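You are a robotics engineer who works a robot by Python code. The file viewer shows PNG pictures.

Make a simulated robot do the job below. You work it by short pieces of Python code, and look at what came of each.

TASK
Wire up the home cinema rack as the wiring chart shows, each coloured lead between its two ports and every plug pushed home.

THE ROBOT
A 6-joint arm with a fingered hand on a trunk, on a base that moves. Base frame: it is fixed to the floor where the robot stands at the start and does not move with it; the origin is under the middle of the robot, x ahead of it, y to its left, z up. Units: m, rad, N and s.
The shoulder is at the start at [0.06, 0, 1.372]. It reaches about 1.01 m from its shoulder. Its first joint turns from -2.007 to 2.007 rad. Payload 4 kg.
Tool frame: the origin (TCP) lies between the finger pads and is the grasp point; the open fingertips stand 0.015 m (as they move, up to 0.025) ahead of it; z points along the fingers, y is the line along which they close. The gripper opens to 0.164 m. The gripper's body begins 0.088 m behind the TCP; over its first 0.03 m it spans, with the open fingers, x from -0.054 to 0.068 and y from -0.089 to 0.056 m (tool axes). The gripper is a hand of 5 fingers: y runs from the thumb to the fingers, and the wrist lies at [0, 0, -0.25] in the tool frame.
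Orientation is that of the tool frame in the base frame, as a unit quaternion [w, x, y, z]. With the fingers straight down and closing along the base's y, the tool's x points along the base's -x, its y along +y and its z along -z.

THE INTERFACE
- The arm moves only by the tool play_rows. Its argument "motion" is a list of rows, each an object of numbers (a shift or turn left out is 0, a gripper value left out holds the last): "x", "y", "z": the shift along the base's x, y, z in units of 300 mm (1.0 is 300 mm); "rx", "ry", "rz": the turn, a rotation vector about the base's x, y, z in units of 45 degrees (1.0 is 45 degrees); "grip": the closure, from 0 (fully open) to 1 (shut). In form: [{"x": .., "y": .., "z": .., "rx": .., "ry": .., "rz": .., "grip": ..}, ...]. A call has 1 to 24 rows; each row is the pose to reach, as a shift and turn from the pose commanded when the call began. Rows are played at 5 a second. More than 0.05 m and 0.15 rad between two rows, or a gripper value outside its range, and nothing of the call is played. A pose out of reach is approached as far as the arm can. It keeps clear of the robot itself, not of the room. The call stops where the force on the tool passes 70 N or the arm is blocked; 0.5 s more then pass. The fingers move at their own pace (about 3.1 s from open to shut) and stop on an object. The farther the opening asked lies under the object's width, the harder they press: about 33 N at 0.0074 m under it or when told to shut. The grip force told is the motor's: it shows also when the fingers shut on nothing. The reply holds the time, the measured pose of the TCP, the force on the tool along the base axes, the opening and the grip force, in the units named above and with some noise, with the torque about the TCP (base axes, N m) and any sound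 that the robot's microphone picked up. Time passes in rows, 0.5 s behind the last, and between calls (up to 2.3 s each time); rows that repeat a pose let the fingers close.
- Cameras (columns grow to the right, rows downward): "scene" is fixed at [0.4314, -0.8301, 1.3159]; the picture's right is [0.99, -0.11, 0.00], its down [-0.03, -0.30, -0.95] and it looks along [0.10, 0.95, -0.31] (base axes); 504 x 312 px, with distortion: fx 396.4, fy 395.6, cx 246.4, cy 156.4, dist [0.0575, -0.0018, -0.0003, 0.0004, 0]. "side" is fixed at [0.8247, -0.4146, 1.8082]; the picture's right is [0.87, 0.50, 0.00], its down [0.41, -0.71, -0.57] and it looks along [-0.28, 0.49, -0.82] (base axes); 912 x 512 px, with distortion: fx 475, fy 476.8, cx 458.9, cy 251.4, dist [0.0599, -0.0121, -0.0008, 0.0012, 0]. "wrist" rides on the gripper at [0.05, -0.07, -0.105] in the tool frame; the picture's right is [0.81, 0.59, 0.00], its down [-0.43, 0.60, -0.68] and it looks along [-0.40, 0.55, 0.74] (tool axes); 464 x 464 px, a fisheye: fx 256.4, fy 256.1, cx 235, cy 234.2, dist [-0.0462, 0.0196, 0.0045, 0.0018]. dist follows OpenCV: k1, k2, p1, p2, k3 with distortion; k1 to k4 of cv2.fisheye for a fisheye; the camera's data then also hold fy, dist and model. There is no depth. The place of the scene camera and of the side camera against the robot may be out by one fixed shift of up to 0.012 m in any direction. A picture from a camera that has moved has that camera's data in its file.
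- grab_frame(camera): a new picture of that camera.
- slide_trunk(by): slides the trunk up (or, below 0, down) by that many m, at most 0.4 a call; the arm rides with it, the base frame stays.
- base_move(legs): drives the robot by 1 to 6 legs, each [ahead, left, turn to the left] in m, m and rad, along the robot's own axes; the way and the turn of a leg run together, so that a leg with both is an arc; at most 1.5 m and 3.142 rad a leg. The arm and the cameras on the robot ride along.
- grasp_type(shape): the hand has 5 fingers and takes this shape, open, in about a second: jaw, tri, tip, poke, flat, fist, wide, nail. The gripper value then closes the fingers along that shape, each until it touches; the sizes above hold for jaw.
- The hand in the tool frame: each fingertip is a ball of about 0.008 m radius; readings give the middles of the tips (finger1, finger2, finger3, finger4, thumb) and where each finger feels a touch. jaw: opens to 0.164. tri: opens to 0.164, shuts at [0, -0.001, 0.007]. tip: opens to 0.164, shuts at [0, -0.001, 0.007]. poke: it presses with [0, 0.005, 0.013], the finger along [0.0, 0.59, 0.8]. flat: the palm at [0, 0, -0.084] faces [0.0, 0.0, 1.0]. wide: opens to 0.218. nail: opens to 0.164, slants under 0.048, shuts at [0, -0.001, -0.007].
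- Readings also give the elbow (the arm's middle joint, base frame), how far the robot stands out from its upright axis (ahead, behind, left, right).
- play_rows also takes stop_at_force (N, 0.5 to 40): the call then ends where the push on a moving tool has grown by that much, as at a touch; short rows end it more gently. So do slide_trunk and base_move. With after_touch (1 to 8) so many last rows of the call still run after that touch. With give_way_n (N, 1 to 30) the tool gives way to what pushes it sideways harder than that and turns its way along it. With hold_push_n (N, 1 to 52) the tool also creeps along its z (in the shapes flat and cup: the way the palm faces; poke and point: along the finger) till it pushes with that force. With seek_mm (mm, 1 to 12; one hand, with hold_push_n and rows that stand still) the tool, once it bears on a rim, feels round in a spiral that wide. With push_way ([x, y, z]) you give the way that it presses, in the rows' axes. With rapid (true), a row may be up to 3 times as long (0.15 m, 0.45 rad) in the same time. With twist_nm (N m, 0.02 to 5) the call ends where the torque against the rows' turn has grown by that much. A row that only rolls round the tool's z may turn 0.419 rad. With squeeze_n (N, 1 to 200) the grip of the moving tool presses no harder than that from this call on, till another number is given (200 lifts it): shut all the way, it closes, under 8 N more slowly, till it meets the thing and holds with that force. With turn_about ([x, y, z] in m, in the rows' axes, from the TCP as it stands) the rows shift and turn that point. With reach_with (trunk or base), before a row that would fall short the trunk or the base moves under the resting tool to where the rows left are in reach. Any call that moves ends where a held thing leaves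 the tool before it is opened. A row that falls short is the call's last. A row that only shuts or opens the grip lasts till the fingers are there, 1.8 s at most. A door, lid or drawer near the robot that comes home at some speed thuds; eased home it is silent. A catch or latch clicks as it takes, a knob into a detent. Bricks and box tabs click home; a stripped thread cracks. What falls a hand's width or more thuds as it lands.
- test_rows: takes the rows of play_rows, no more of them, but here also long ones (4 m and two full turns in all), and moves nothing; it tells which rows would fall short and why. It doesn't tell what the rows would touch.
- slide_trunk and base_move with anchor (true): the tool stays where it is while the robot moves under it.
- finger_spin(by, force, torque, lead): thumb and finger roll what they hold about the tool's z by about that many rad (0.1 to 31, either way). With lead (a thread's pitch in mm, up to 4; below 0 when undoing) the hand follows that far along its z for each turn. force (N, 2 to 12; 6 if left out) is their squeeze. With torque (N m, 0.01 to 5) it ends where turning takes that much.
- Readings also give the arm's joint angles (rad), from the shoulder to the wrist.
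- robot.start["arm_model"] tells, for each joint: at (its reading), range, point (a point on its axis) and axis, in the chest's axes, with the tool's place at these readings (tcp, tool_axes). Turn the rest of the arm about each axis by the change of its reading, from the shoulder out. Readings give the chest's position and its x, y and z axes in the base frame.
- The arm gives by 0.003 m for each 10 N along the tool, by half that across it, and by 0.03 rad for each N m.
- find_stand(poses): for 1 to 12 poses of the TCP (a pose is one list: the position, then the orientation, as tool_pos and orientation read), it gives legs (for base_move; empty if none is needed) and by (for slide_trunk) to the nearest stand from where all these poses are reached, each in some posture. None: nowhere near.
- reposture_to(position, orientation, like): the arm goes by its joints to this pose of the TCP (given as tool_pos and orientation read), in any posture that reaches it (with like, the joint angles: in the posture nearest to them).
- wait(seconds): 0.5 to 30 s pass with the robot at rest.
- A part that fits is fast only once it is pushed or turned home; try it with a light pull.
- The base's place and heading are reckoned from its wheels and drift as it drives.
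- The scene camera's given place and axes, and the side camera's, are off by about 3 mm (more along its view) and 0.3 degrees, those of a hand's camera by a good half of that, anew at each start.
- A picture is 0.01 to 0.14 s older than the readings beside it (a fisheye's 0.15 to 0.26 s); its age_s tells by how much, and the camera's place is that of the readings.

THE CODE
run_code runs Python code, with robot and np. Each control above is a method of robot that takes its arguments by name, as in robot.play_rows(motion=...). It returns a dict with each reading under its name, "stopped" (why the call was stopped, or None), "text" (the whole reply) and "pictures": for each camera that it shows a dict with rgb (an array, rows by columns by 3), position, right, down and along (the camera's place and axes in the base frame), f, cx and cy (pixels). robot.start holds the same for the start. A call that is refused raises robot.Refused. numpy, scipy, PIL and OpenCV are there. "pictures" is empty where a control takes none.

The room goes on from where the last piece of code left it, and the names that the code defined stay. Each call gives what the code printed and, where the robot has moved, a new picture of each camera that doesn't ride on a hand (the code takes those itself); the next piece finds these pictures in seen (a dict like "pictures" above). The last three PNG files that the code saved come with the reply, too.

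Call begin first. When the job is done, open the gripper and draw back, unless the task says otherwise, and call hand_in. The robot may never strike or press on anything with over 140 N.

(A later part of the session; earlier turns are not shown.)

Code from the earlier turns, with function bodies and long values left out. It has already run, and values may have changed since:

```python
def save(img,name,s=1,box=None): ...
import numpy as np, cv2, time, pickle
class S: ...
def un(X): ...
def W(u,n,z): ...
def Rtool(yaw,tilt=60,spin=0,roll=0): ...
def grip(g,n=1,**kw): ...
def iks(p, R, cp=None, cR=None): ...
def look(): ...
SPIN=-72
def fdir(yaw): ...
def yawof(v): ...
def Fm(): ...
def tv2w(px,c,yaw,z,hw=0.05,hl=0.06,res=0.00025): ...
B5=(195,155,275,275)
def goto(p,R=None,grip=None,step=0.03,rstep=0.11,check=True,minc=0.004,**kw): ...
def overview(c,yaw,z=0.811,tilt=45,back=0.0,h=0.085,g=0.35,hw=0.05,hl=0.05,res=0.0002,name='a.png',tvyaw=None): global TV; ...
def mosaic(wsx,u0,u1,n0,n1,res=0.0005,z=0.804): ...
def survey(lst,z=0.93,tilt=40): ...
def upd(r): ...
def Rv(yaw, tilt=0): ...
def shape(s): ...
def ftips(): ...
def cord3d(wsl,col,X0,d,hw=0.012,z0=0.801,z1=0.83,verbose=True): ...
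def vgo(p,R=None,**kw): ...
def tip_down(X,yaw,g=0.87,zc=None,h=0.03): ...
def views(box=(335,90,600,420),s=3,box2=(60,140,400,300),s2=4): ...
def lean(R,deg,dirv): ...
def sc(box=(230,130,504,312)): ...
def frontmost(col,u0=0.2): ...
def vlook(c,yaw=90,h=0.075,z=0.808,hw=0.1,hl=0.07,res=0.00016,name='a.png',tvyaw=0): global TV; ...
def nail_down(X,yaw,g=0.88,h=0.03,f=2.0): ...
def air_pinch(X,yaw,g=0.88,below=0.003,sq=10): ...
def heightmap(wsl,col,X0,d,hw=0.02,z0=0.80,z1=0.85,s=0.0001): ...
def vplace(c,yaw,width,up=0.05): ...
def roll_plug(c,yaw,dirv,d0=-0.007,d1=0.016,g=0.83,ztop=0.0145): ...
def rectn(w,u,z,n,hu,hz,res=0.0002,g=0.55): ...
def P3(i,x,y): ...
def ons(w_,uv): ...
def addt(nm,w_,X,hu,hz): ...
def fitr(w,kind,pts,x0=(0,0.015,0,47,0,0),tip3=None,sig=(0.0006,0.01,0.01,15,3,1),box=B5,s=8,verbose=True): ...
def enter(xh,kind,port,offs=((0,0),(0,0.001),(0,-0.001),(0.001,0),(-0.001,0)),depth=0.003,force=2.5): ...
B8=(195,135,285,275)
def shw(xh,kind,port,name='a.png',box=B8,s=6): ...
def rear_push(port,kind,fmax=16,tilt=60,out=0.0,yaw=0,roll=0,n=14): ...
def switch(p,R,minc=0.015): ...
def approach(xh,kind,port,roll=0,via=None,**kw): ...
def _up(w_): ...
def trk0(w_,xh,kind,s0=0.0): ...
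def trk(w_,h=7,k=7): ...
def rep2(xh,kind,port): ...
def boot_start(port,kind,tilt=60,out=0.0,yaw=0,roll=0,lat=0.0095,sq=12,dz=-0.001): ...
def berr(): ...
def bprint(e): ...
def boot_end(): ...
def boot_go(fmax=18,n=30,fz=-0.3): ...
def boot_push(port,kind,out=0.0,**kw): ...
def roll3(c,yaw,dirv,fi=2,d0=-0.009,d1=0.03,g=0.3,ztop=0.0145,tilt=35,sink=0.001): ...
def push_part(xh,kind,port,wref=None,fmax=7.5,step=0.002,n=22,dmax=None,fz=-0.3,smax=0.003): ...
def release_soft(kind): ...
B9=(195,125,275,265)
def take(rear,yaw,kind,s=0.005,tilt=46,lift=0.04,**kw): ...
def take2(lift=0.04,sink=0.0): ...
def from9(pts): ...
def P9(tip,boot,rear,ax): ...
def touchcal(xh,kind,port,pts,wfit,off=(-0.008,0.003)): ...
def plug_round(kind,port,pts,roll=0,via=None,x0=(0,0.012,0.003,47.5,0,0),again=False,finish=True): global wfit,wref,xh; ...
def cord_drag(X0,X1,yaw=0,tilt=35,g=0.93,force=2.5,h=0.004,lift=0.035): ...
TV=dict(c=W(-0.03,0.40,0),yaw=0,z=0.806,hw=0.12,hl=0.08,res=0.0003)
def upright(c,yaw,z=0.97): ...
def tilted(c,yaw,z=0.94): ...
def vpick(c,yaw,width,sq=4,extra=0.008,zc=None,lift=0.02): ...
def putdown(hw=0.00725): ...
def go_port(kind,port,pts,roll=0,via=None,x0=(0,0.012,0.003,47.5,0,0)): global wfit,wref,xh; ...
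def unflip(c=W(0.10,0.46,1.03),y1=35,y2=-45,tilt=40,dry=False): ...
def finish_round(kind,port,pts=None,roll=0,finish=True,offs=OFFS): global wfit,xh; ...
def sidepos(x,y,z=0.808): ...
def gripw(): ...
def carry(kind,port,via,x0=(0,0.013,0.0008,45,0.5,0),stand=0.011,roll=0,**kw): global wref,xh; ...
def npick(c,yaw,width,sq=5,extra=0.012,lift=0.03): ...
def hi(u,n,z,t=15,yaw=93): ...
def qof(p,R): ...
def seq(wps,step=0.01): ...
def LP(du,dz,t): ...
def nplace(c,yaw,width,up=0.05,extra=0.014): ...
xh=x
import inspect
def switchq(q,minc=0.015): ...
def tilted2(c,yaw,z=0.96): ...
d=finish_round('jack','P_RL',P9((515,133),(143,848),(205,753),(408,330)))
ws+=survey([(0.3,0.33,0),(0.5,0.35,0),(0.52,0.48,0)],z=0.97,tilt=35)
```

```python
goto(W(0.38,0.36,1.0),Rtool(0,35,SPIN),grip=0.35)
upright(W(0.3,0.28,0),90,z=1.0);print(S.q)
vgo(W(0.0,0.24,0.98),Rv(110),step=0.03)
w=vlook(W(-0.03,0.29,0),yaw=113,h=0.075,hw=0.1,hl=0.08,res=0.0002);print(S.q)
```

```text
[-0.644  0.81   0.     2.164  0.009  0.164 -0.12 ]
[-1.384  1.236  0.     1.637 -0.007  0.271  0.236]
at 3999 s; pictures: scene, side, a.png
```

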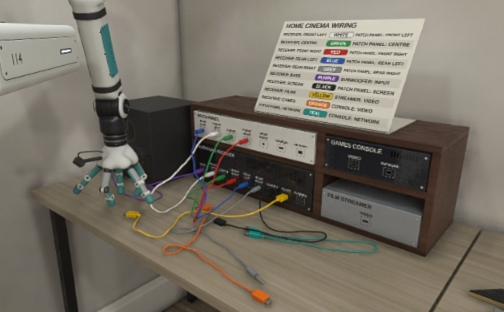

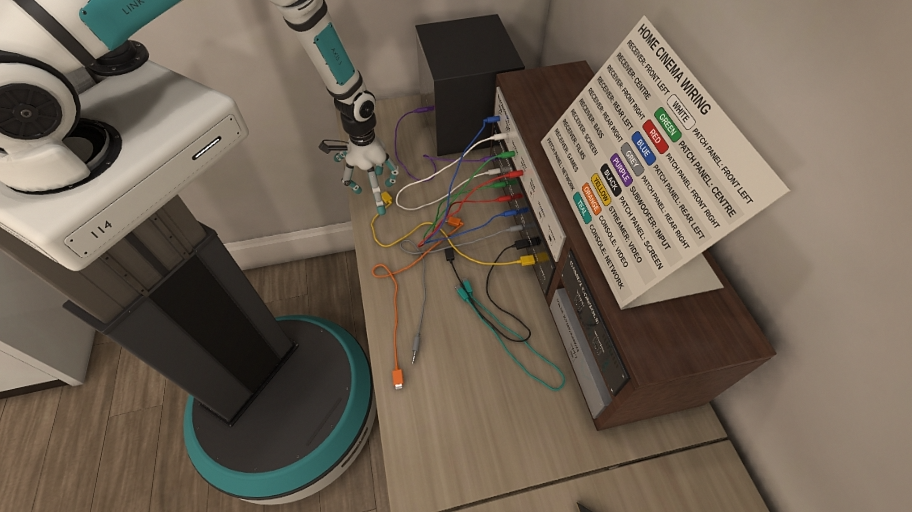

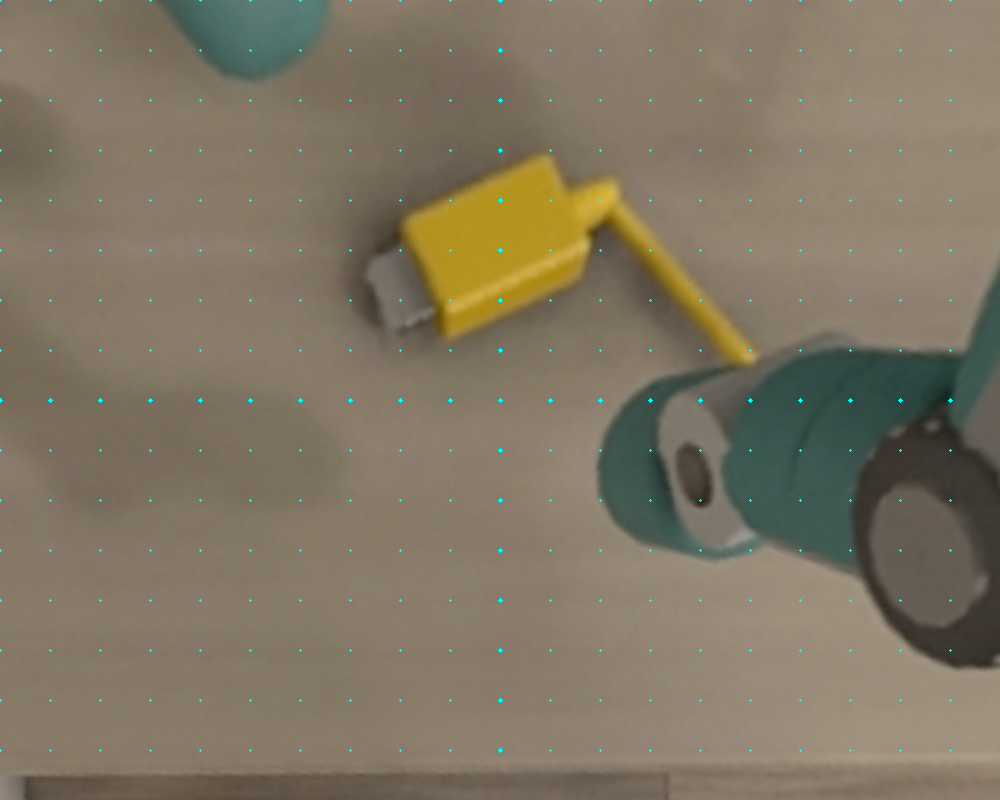

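```python
def tvz(px,z,w_=None):
    w_=S.w if w_ is None else w_
    X=tv2w(px,**TV);o=w_['position'];return o+(X-o)*(z-o[2])/(X[2]-o[2])
rear=tvz((569,196),0.812);fr=tvz((424,261),0.812);yaw=yawof(fr-rear);c=(rear+fr)/2;print(un(c),yaw,np.linalg.norm(fr-rear))
upd(robot.slide_trunk(by=-0.17,anchor=True));look();print(un(S.p),S.q)
npick(c,yaw,0.0196,extra=0.010)
grip(1.0,2,squeeze_n=7);look();ftips()
```

```text
[-0.0312  0.3216  0.812 ] 114.14554196042167 0.031047650554428718
[-0.0315  0.2903  0.8771] [-1.386  0.803  0.     1.89  -0.003  0.452  0.232]
nail [[112, -37, -11], [13, 18, -8], [-13, 19, -8], [-113, -37, -11], [0, -24, -8]] 0.0298 0.0 None
down err [-0.4  2.  -0.1] [0.2 0.1 0.2]
nail [[106, -34, -5], [11, 15, -7], [-11, 15, -8], [-106, -34, -5], [0, -18, -8]] 0.0221 5.0 [[0.1062, -0.0339, 0.0021], [0.0106, 0.0073, -0.005], [-0.011, 0.008, -0.0053], [-0.106, -0.0339, 0.003], [-0.0005, -0.0116, -0.0081]]
[-0.2  1.4  0.2] [ 0.4 -0.2  5. ]
nail [[97, -31, 1], [11, 15, -8], [-12, 15, -7], [-102, -33, -2], [0, -18, -8]] 0.0224 4.5 [None, [0.0101, 0.0073, -0.0043], [-0.0116, 0.0085, -0.0039], None, [0.0004, -0.0139, -0.0089]]
nail [[96, -31, 3], [11, 15, -7], [-12, 15, -7], [-91, -30, 4], [0, -19, -8]] 0.0216 6.7 [None, [0.0109, 0.0086, -0.0033], [-0.012, 0.0087, -0.0033], None, [0.0001, -0.0136, -0.0071]]
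at 4023 s; pictures: scene, side, a.png
```

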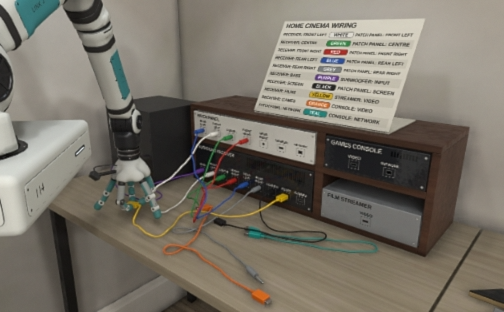

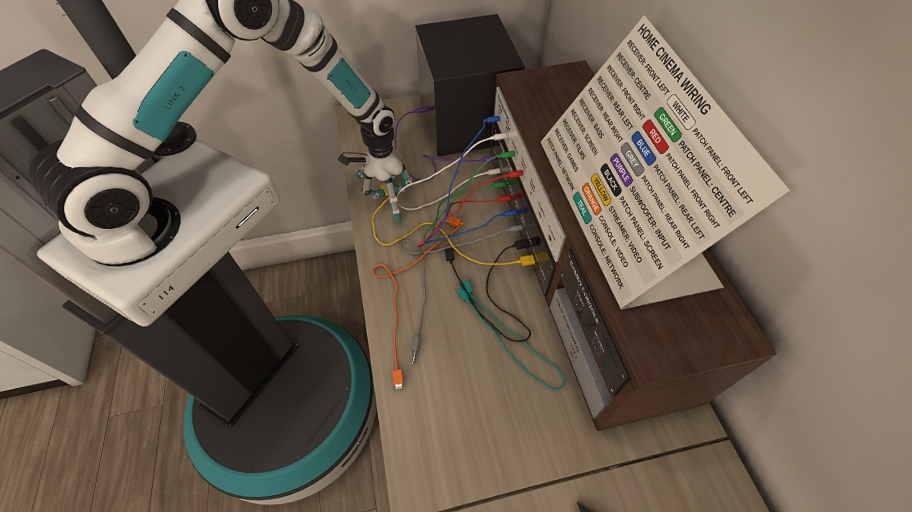

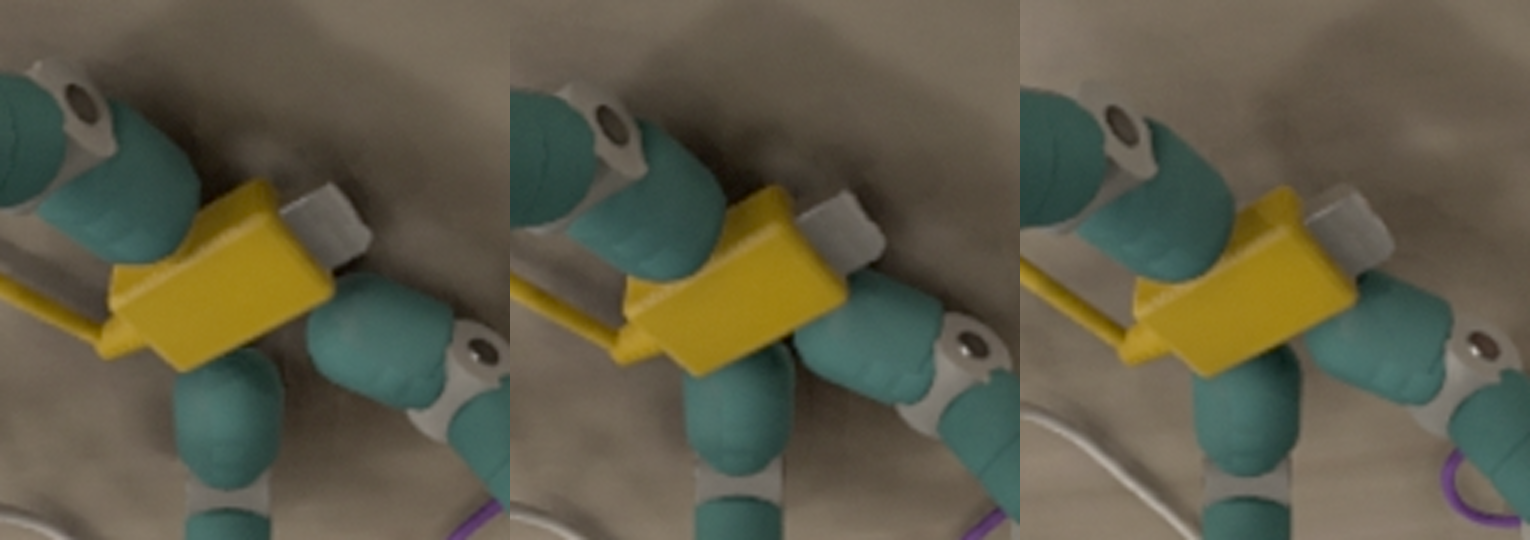

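```python
for u,n,z,y in [(-0.02,0.24,0.85,135),(0.1,0.19,0.87,165),(0.25,0.18,0.92,185)]:
    vgo(W(u,n,z),Rv(y),step=0.015,rstep=0.08);look();print(np.round(Fm(),1),S.r['opening'],S.q)
views()
```

```text
[-0.1 -0.3  0.1] 0.0216 [-1.429  0.805  0.     2.03   0.007  0.304 -0.113]
[ 0.2  0.  -0.2] 0.0216 [-1.243  0.649  0.     2.356  0.012  0.133 -0.834]
[ 0.2 -0.1 -0.1] 0.0217 [-0.778  0.429  0.     2.555  0.002  0.159 -1.635]
at 4031 s; pictures: scene, side, b.png, c.png
```

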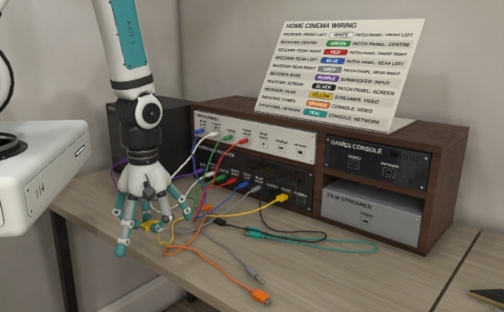

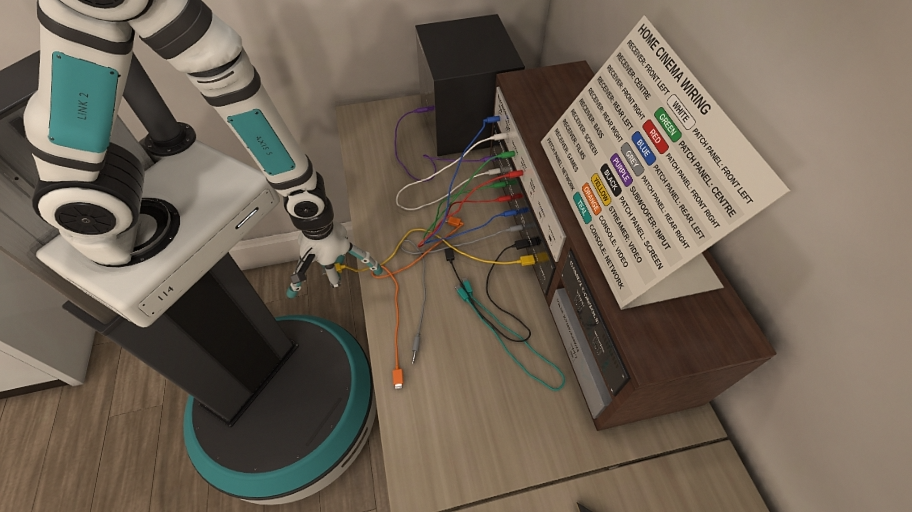

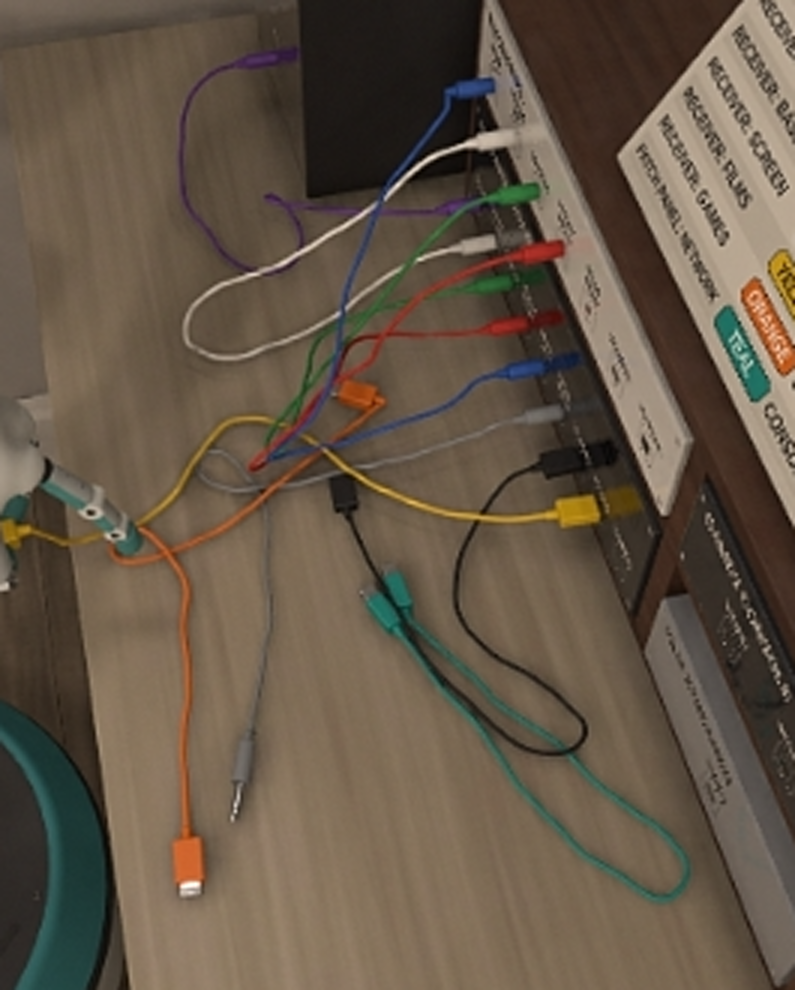

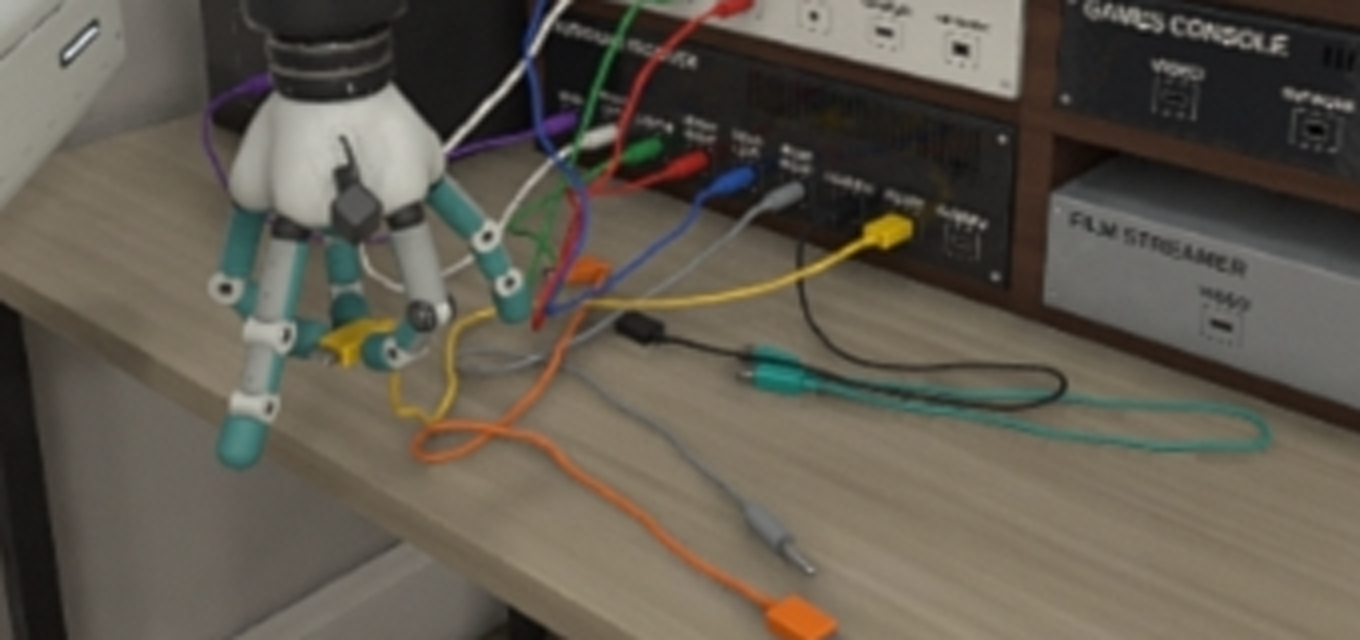

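```python
for u,n,z,y in [(0.42,0.16,0.97,195),(0.58,0.20,1.02,205),(0.67,0.31,1.0,212)]:
    vgo(W(u,n,z),Rv(y),step=0.015,rstep=0.08);look();print(np.round(Fm(),1),S.r['opening'],S.q)
views()
```

```text
['force: [-0.2, -0.7, 0.1]', 'joint angles: [-0.634, 0.384, 0.0, 2.562, 0.003, 0.199, -1.824]', 'out of reach, approached as far as the arm can: row 4 (row 4: joint 3 at its end (1 is at the shoulder); short by 0.016 m and 0.017 rad)']
Traceback (most recent call last):
  File "code308", line 2, in <module>
    vgo(W(u,n,z),Rv(y),step=0.015,rstep=0.08);look();print(np.round(Fm(),1),S.r['opening'],S.q)
    ~~~^^^^^^^^^^^^^^^^^^^^^^^^^^^^^^^^^^^^^^
  File "code144", line 4, in vgo
    return play(interp(S.p,S.R,np.array(p,float),R,kw.pop('step',0.02),kw.pop('rstep',0.1)),kw.pop('grip',None),**kw)
  File "code75", line 18, in play
    print([l for l in r['text'].split('\n') if l.startswith(('out of','force','joint a'))]);raise RuntimeError('fell short')
                                                                                            ^^^^^^^^^^^^^^^^^^^^^^^^^^^^^^^^
RuntimeError: fell short
at 4033 s; pictures: scene, side
```

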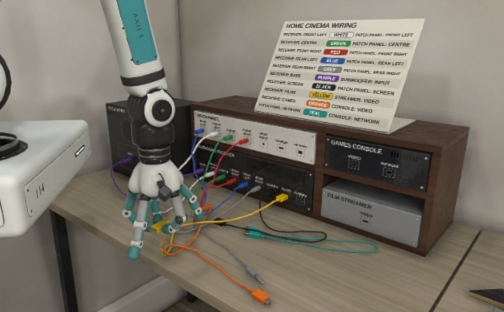

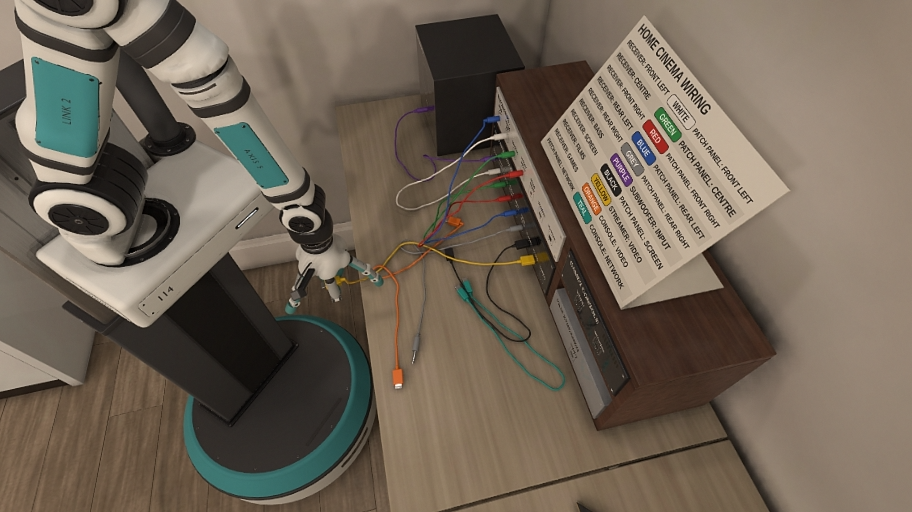

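```python
look()
for u,n,z,y in [(0.33,0.22,0.96,190),(0.45,0.20,1.0,195),(0.58,0.21,1.02,205),(0.67,0.31,1.0,212)]:
    vgo(W(u,n,z),Rv(y),step=0.015,rstep=0.08);look();print(np.round(Fm(),1),S.r['opening'],S.q)
views()
```

```text
[-0.4 -0.1 -0.4] 0.0225 [-0.536  0.354  0.     2.436  0.009  0.347 -1.974]
[ 0.3  0.4 -0.2] 0.0221 [-0.192  0.274  0.     2.372  0.     0.492 -2.393]
[ 0.2  0.2 -0.2] 0.0217 [ 0.038  0.398  0.     2.094 -0.007  0.653 -2.787]
[ 0.3  0.3 -0.2] 0.022 [ 0.03   0.721  0.     1.6    0.007  0.819 -2.922]
at 4045 s; pictures: scene, side, b.png, c.png
```

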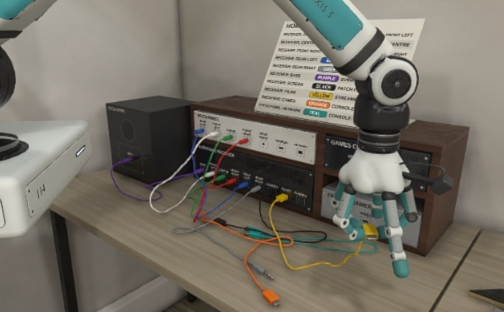

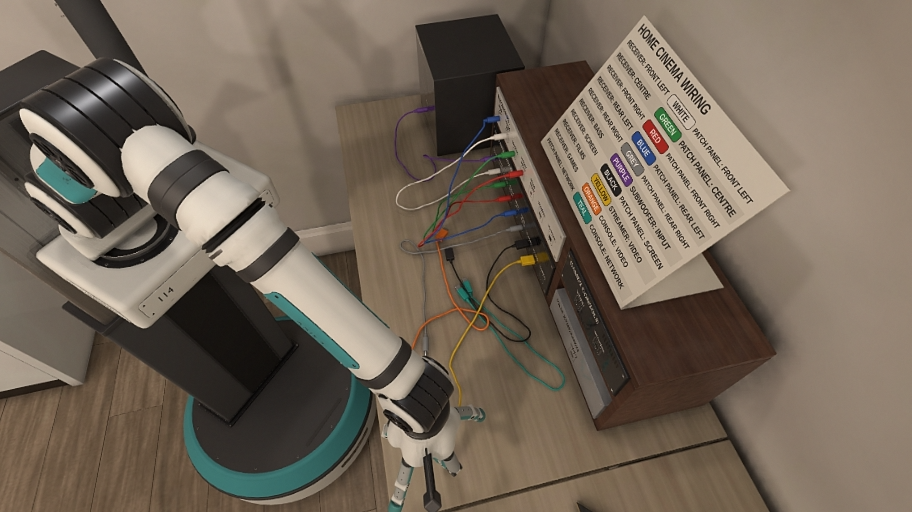

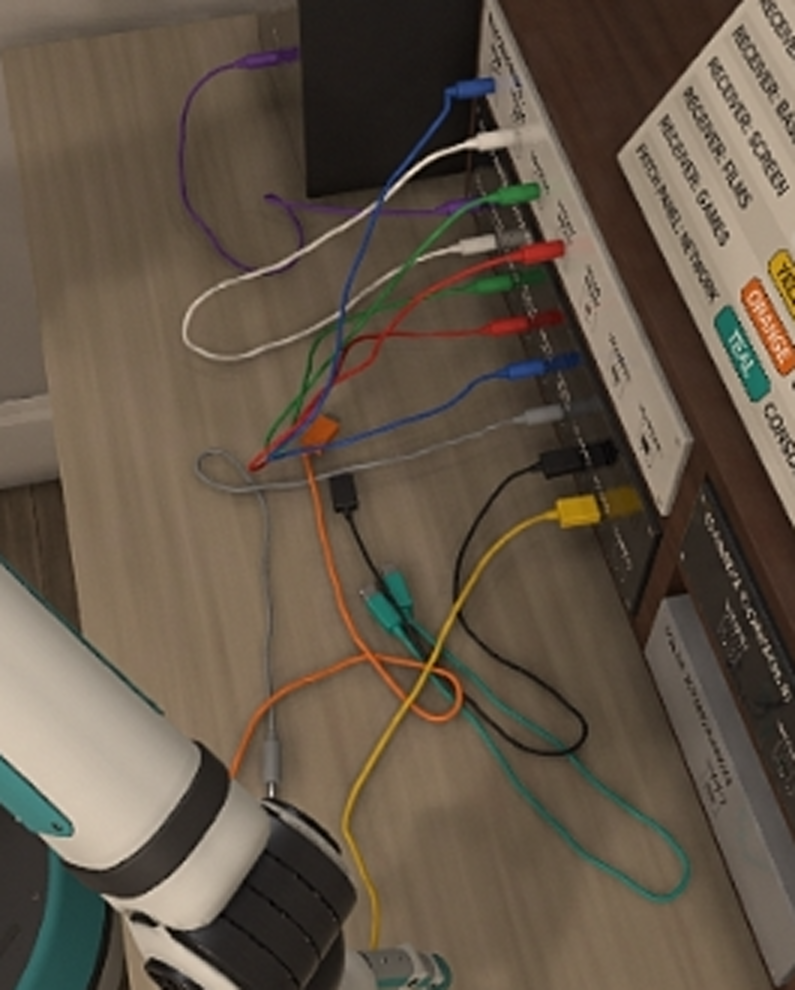

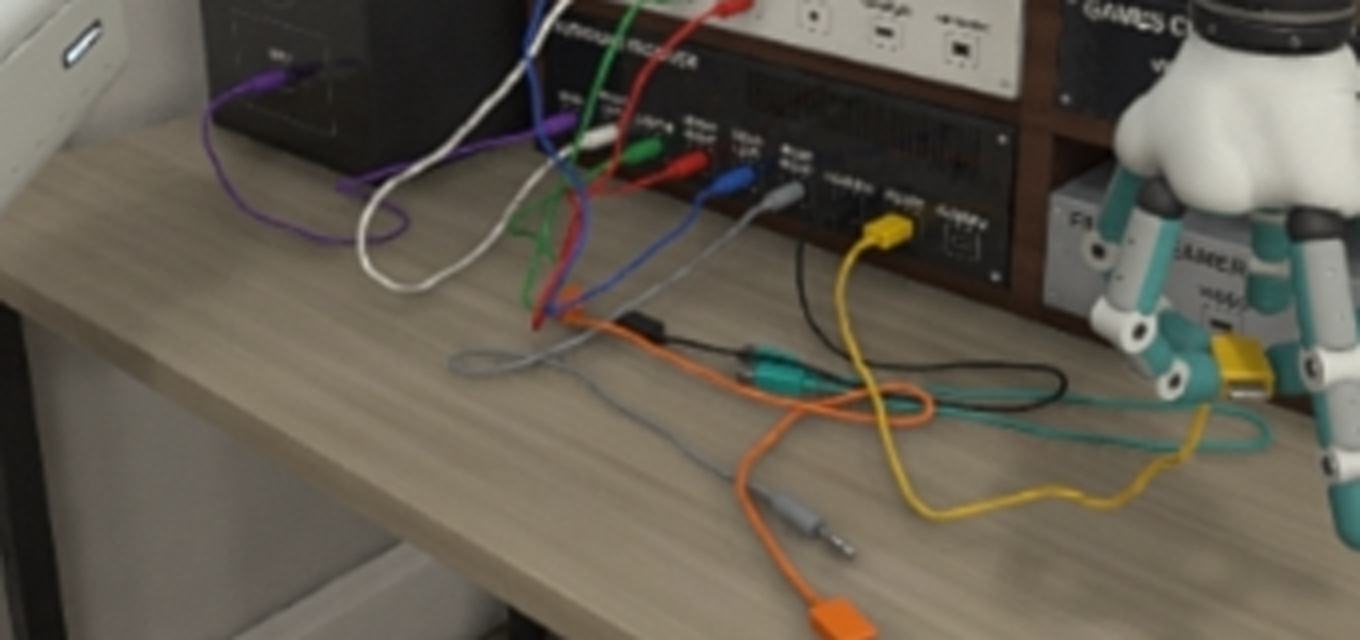

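```python
vgo(W(0.67,0.33,0.86),Rv(212),step=0.012);nplace(W(0.67,0.32,0),212,0.0196)
w=vlook(W(0.65,0.32,0),yaw=40,h=0.075,hw=0.1,hl=0.08,res=0.0002);print(S.q);views()
```

```text
placed [ 1.2 -1.3 15.6] [-0.3  0.2  0.8]
[-0.01   0.949  0.     1.569 -0.002  0.62   0.124]
at 4062 s; pictures: scene, side, a.png, b.png, c.png
```

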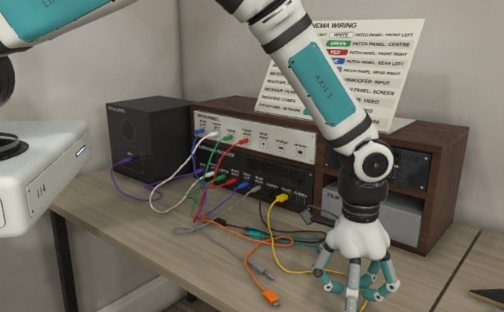

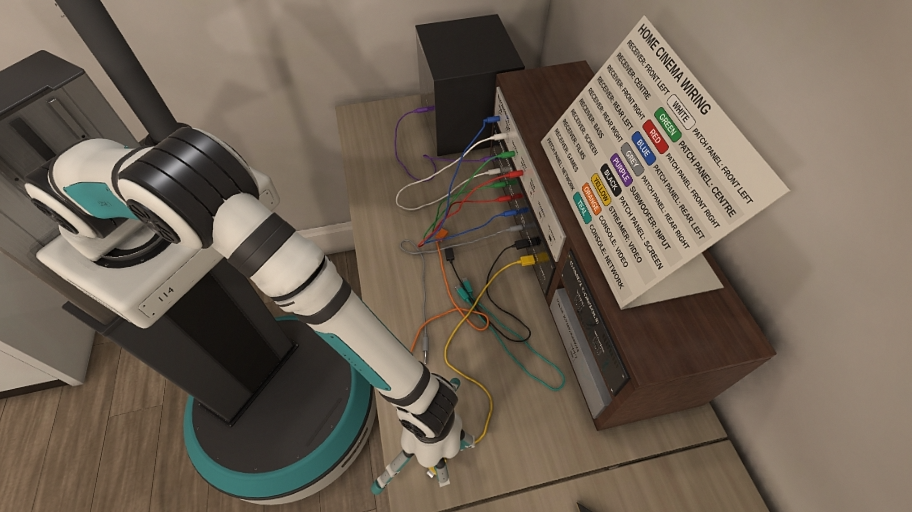

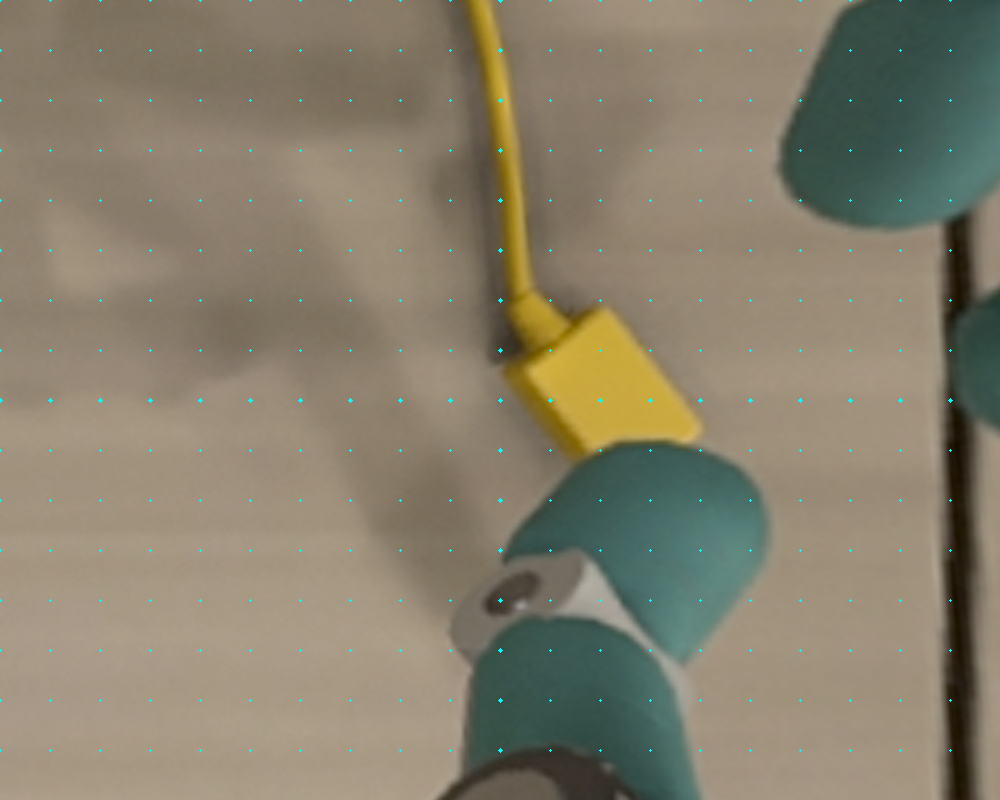

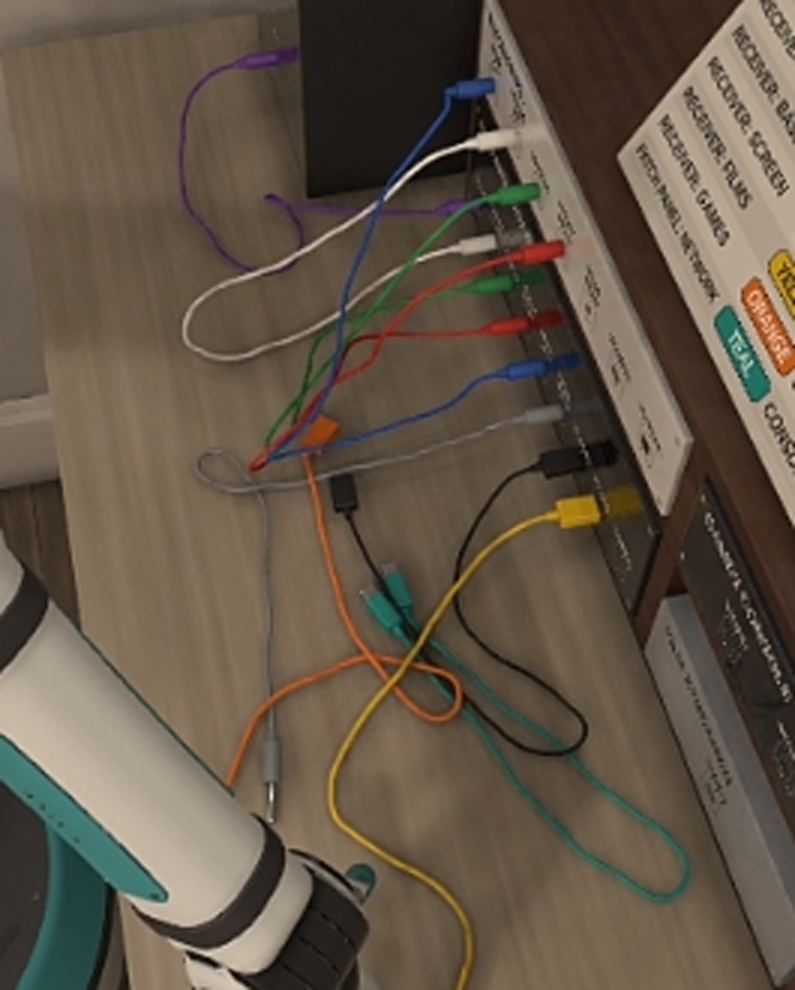

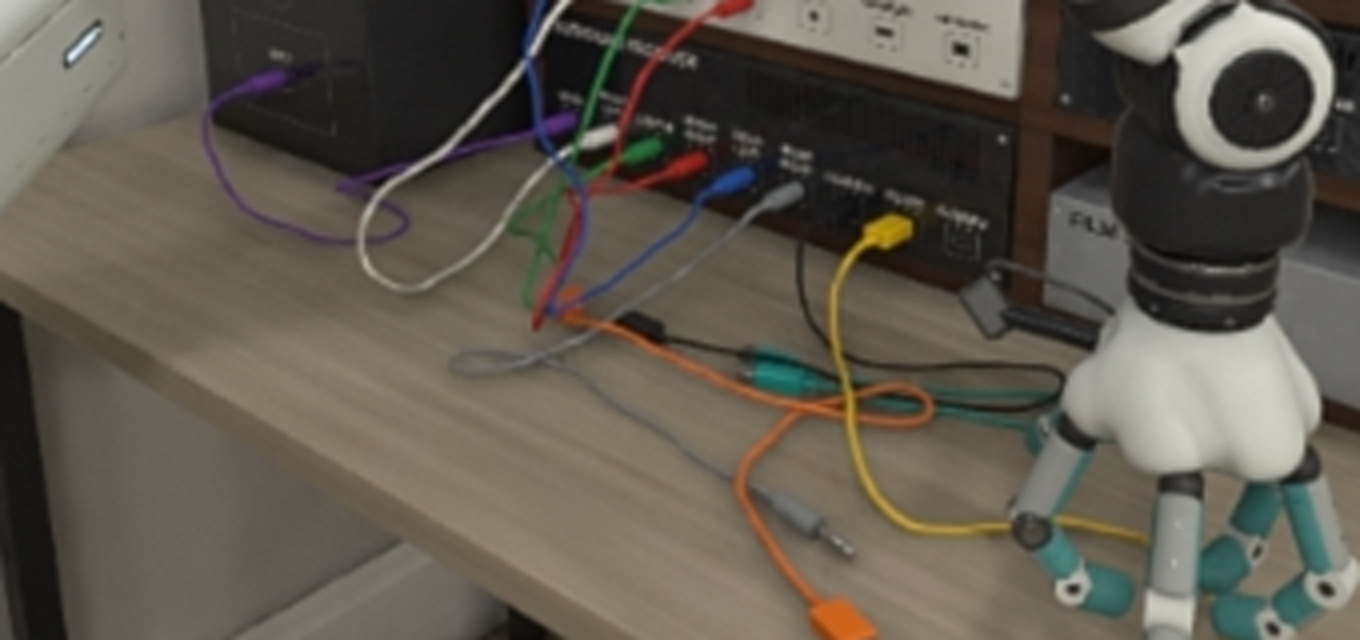

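```python
rear=tvz((565,336),0.812);fr=tvz((565+98,336+123),0.812);yaw=yawof(fr-rear);print(un(rear),yaw)
for y in (yaw,yaw+10,yaw+20):
    for z in (0.812,0.89):
        print(y,z,iks(np.array([rear[0],rear[1],z]),Rtool(y,46,SPIN)))
print(S.r['trunk travel left (down, up)'],S.r['chest position'])
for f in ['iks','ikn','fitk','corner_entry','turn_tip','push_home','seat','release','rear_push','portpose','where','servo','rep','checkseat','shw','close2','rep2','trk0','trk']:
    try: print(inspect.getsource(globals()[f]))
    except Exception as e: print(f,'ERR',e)
```

```text
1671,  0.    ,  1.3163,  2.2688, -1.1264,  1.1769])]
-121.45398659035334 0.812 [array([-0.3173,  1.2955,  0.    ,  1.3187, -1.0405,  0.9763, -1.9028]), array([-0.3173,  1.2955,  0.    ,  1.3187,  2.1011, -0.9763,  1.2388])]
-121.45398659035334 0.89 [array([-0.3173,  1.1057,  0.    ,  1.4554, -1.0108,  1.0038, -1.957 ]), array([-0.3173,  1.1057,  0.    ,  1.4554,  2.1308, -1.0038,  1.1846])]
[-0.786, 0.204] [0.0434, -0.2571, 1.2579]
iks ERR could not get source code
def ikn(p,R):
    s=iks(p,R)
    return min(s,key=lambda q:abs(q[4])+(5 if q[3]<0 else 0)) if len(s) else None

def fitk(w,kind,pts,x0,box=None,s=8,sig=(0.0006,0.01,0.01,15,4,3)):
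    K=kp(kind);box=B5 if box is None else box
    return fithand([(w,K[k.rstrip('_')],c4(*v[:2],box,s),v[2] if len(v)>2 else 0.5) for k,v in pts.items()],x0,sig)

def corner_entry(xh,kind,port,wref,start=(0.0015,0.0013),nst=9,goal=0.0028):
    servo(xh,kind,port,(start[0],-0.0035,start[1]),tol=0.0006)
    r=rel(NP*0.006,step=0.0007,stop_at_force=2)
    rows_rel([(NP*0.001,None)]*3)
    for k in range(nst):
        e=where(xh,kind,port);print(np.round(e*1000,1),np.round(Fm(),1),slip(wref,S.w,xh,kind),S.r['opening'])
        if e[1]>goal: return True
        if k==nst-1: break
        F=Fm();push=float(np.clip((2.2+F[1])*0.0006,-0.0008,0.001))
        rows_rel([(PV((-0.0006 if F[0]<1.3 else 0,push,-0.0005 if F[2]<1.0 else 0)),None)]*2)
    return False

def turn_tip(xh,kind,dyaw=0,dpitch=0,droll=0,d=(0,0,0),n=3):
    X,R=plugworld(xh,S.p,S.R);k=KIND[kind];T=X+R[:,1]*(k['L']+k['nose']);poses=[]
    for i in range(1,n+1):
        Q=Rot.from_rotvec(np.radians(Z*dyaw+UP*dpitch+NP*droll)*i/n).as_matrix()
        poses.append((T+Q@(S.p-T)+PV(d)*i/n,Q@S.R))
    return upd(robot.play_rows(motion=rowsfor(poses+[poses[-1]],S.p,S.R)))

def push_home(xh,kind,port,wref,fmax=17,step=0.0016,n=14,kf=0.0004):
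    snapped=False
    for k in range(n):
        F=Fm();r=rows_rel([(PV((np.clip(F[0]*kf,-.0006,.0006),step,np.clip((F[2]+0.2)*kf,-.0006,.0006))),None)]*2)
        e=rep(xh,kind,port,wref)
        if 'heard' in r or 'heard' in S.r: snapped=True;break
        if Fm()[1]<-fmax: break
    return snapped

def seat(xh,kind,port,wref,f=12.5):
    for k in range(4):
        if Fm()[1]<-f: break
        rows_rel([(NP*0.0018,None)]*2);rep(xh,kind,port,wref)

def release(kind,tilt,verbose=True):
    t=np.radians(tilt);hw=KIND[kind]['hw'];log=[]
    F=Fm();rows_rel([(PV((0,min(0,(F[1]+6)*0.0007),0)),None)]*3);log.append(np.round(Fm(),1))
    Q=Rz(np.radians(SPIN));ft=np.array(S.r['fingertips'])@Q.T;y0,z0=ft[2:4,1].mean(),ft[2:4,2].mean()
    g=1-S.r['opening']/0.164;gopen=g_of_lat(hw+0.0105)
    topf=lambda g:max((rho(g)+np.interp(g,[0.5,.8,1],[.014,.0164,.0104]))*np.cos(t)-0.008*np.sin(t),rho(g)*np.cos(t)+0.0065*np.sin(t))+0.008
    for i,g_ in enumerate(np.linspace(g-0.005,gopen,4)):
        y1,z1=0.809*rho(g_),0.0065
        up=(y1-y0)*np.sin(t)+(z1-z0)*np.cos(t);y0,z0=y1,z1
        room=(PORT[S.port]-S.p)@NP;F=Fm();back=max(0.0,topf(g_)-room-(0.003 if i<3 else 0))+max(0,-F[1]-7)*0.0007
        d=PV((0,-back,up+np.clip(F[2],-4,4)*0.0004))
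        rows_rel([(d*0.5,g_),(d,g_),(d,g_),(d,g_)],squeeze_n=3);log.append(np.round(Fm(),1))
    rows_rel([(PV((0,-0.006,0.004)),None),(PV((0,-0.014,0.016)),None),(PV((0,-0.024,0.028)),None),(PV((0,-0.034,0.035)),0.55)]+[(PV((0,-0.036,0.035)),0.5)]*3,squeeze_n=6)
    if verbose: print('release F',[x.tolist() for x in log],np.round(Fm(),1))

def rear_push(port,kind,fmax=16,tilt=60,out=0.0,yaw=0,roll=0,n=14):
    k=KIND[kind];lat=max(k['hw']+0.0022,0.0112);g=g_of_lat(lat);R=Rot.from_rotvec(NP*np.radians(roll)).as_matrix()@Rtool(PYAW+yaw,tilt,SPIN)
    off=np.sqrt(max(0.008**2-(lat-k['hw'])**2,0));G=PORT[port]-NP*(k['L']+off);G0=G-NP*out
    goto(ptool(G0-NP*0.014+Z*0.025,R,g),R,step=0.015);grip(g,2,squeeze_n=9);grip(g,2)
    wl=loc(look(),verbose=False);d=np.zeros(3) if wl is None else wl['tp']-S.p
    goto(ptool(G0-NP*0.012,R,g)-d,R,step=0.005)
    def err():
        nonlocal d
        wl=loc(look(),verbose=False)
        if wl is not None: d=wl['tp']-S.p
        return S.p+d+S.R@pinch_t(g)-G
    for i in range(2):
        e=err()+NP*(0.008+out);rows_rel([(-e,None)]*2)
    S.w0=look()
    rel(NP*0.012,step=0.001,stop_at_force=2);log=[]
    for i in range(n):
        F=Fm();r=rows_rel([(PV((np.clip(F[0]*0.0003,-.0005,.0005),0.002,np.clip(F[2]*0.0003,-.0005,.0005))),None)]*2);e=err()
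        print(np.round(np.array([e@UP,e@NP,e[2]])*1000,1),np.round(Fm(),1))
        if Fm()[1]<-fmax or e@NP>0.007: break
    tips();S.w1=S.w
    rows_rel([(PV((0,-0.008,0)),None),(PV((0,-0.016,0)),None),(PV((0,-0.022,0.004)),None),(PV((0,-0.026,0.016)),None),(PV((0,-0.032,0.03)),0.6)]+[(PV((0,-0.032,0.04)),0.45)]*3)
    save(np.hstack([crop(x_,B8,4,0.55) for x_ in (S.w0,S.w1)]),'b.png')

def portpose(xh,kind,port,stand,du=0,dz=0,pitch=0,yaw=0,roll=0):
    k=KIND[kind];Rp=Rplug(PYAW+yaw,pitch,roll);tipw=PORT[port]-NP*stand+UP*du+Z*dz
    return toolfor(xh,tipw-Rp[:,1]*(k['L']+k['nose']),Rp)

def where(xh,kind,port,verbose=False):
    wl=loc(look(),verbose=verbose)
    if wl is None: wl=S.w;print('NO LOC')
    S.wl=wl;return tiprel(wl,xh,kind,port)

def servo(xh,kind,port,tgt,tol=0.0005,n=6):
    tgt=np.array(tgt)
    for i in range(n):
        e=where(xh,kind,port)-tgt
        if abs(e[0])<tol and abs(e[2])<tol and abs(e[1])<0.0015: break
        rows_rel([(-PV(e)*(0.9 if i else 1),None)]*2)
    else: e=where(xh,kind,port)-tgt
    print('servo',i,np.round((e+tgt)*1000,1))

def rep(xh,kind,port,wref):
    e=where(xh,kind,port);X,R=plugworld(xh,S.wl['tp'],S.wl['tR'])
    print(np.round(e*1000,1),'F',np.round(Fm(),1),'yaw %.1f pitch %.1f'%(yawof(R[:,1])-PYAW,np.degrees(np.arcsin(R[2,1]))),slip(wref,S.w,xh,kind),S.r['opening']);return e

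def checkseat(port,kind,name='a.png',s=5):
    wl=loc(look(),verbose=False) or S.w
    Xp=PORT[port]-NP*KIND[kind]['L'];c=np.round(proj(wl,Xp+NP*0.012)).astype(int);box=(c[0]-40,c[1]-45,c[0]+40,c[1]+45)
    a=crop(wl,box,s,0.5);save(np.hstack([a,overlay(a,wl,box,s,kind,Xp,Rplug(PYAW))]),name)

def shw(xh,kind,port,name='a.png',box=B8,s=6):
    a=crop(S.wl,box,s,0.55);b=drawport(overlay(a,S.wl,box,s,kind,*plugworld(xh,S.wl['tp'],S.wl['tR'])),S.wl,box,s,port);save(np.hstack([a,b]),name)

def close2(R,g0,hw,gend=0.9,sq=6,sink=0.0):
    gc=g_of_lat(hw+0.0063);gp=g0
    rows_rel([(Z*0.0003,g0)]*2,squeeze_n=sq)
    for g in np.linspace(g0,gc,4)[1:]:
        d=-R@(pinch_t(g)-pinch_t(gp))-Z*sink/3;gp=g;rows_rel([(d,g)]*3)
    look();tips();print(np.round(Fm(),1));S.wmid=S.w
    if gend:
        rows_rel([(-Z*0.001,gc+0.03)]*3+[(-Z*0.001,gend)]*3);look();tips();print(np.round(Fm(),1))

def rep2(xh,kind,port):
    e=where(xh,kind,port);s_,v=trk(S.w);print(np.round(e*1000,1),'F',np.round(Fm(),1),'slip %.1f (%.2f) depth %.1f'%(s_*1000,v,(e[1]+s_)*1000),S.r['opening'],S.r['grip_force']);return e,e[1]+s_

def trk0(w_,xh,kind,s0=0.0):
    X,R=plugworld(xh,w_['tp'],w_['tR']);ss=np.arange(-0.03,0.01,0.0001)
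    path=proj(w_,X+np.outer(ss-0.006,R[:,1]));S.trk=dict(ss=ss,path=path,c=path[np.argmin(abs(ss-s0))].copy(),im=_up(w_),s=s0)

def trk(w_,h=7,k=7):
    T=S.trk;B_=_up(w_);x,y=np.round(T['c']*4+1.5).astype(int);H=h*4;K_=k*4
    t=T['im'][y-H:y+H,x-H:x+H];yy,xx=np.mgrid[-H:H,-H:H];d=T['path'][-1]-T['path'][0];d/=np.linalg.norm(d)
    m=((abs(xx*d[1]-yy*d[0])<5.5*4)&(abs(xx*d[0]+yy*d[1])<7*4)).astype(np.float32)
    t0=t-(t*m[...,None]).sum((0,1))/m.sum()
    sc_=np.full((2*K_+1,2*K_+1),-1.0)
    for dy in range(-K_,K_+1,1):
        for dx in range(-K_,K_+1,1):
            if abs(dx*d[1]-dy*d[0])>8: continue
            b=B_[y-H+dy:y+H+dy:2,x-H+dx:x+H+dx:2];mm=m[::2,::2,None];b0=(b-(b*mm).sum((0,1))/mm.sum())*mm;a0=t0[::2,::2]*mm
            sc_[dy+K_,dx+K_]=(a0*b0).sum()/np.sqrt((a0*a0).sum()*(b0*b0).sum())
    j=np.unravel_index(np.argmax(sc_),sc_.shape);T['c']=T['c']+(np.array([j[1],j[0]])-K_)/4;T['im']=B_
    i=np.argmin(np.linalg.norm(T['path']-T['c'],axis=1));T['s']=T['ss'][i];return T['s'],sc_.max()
at 4062 s; pictures: none, as the robot has not moved
```

```python
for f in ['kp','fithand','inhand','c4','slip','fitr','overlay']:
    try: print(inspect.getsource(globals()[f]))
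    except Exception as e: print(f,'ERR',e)
print(B5,B8,B9)
vgo(W(0.6,0.35,0.96),Rv(0));tilted2(W(0.6,0.38,0),-70);print(S.q)
w=overview(rear+fdir(yaw)*0.012,yaw,z=0.812,hw=0.06,hl=0.06,res=0.00015);print(S.q)
```

```text
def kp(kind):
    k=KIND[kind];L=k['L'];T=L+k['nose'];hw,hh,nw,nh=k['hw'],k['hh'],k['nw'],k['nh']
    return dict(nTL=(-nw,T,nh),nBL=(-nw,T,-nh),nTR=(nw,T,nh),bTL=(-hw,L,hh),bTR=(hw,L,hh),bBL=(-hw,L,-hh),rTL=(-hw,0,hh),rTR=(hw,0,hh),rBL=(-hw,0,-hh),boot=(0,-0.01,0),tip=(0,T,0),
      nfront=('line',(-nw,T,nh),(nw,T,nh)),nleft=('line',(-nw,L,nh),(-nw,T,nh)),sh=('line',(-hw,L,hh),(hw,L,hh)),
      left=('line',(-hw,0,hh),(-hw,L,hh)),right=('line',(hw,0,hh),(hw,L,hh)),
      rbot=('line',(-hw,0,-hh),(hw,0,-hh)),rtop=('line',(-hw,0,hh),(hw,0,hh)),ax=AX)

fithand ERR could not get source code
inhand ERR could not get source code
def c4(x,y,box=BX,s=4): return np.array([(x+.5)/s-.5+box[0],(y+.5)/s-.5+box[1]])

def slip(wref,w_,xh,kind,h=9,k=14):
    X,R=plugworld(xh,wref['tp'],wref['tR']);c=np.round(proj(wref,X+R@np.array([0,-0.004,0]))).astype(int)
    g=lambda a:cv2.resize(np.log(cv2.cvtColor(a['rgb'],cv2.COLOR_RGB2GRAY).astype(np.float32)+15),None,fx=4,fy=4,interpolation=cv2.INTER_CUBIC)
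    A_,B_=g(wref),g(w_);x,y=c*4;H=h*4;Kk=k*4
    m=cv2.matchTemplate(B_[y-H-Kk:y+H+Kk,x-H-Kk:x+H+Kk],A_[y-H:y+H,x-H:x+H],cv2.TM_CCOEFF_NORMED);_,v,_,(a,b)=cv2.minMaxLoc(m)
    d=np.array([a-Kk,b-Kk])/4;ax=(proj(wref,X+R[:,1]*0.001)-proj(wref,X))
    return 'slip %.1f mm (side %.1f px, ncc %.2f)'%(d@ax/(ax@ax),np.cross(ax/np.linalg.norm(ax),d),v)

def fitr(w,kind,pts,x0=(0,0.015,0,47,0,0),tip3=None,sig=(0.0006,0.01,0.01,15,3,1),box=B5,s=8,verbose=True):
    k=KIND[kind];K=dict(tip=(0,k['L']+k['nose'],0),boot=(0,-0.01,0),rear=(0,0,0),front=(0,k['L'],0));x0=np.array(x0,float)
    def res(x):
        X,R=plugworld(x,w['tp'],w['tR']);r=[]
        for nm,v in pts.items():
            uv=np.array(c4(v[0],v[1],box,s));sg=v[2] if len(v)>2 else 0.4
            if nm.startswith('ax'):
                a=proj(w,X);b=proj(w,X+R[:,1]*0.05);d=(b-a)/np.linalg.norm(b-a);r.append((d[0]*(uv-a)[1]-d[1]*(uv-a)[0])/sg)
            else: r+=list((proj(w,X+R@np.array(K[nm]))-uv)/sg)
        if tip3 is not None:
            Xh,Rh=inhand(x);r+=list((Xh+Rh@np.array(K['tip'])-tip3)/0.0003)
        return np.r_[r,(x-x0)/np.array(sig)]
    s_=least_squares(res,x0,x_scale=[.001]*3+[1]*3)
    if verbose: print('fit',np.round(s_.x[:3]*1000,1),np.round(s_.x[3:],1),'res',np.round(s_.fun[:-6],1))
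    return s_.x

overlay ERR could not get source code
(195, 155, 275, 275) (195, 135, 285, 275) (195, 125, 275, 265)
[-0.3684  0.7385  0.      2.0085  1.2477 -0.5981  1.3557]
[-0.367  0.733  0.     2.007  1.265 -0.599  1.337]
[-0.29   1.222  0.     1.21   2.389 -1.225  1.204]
at 4075 s; pictures: scene, side, a.png
```

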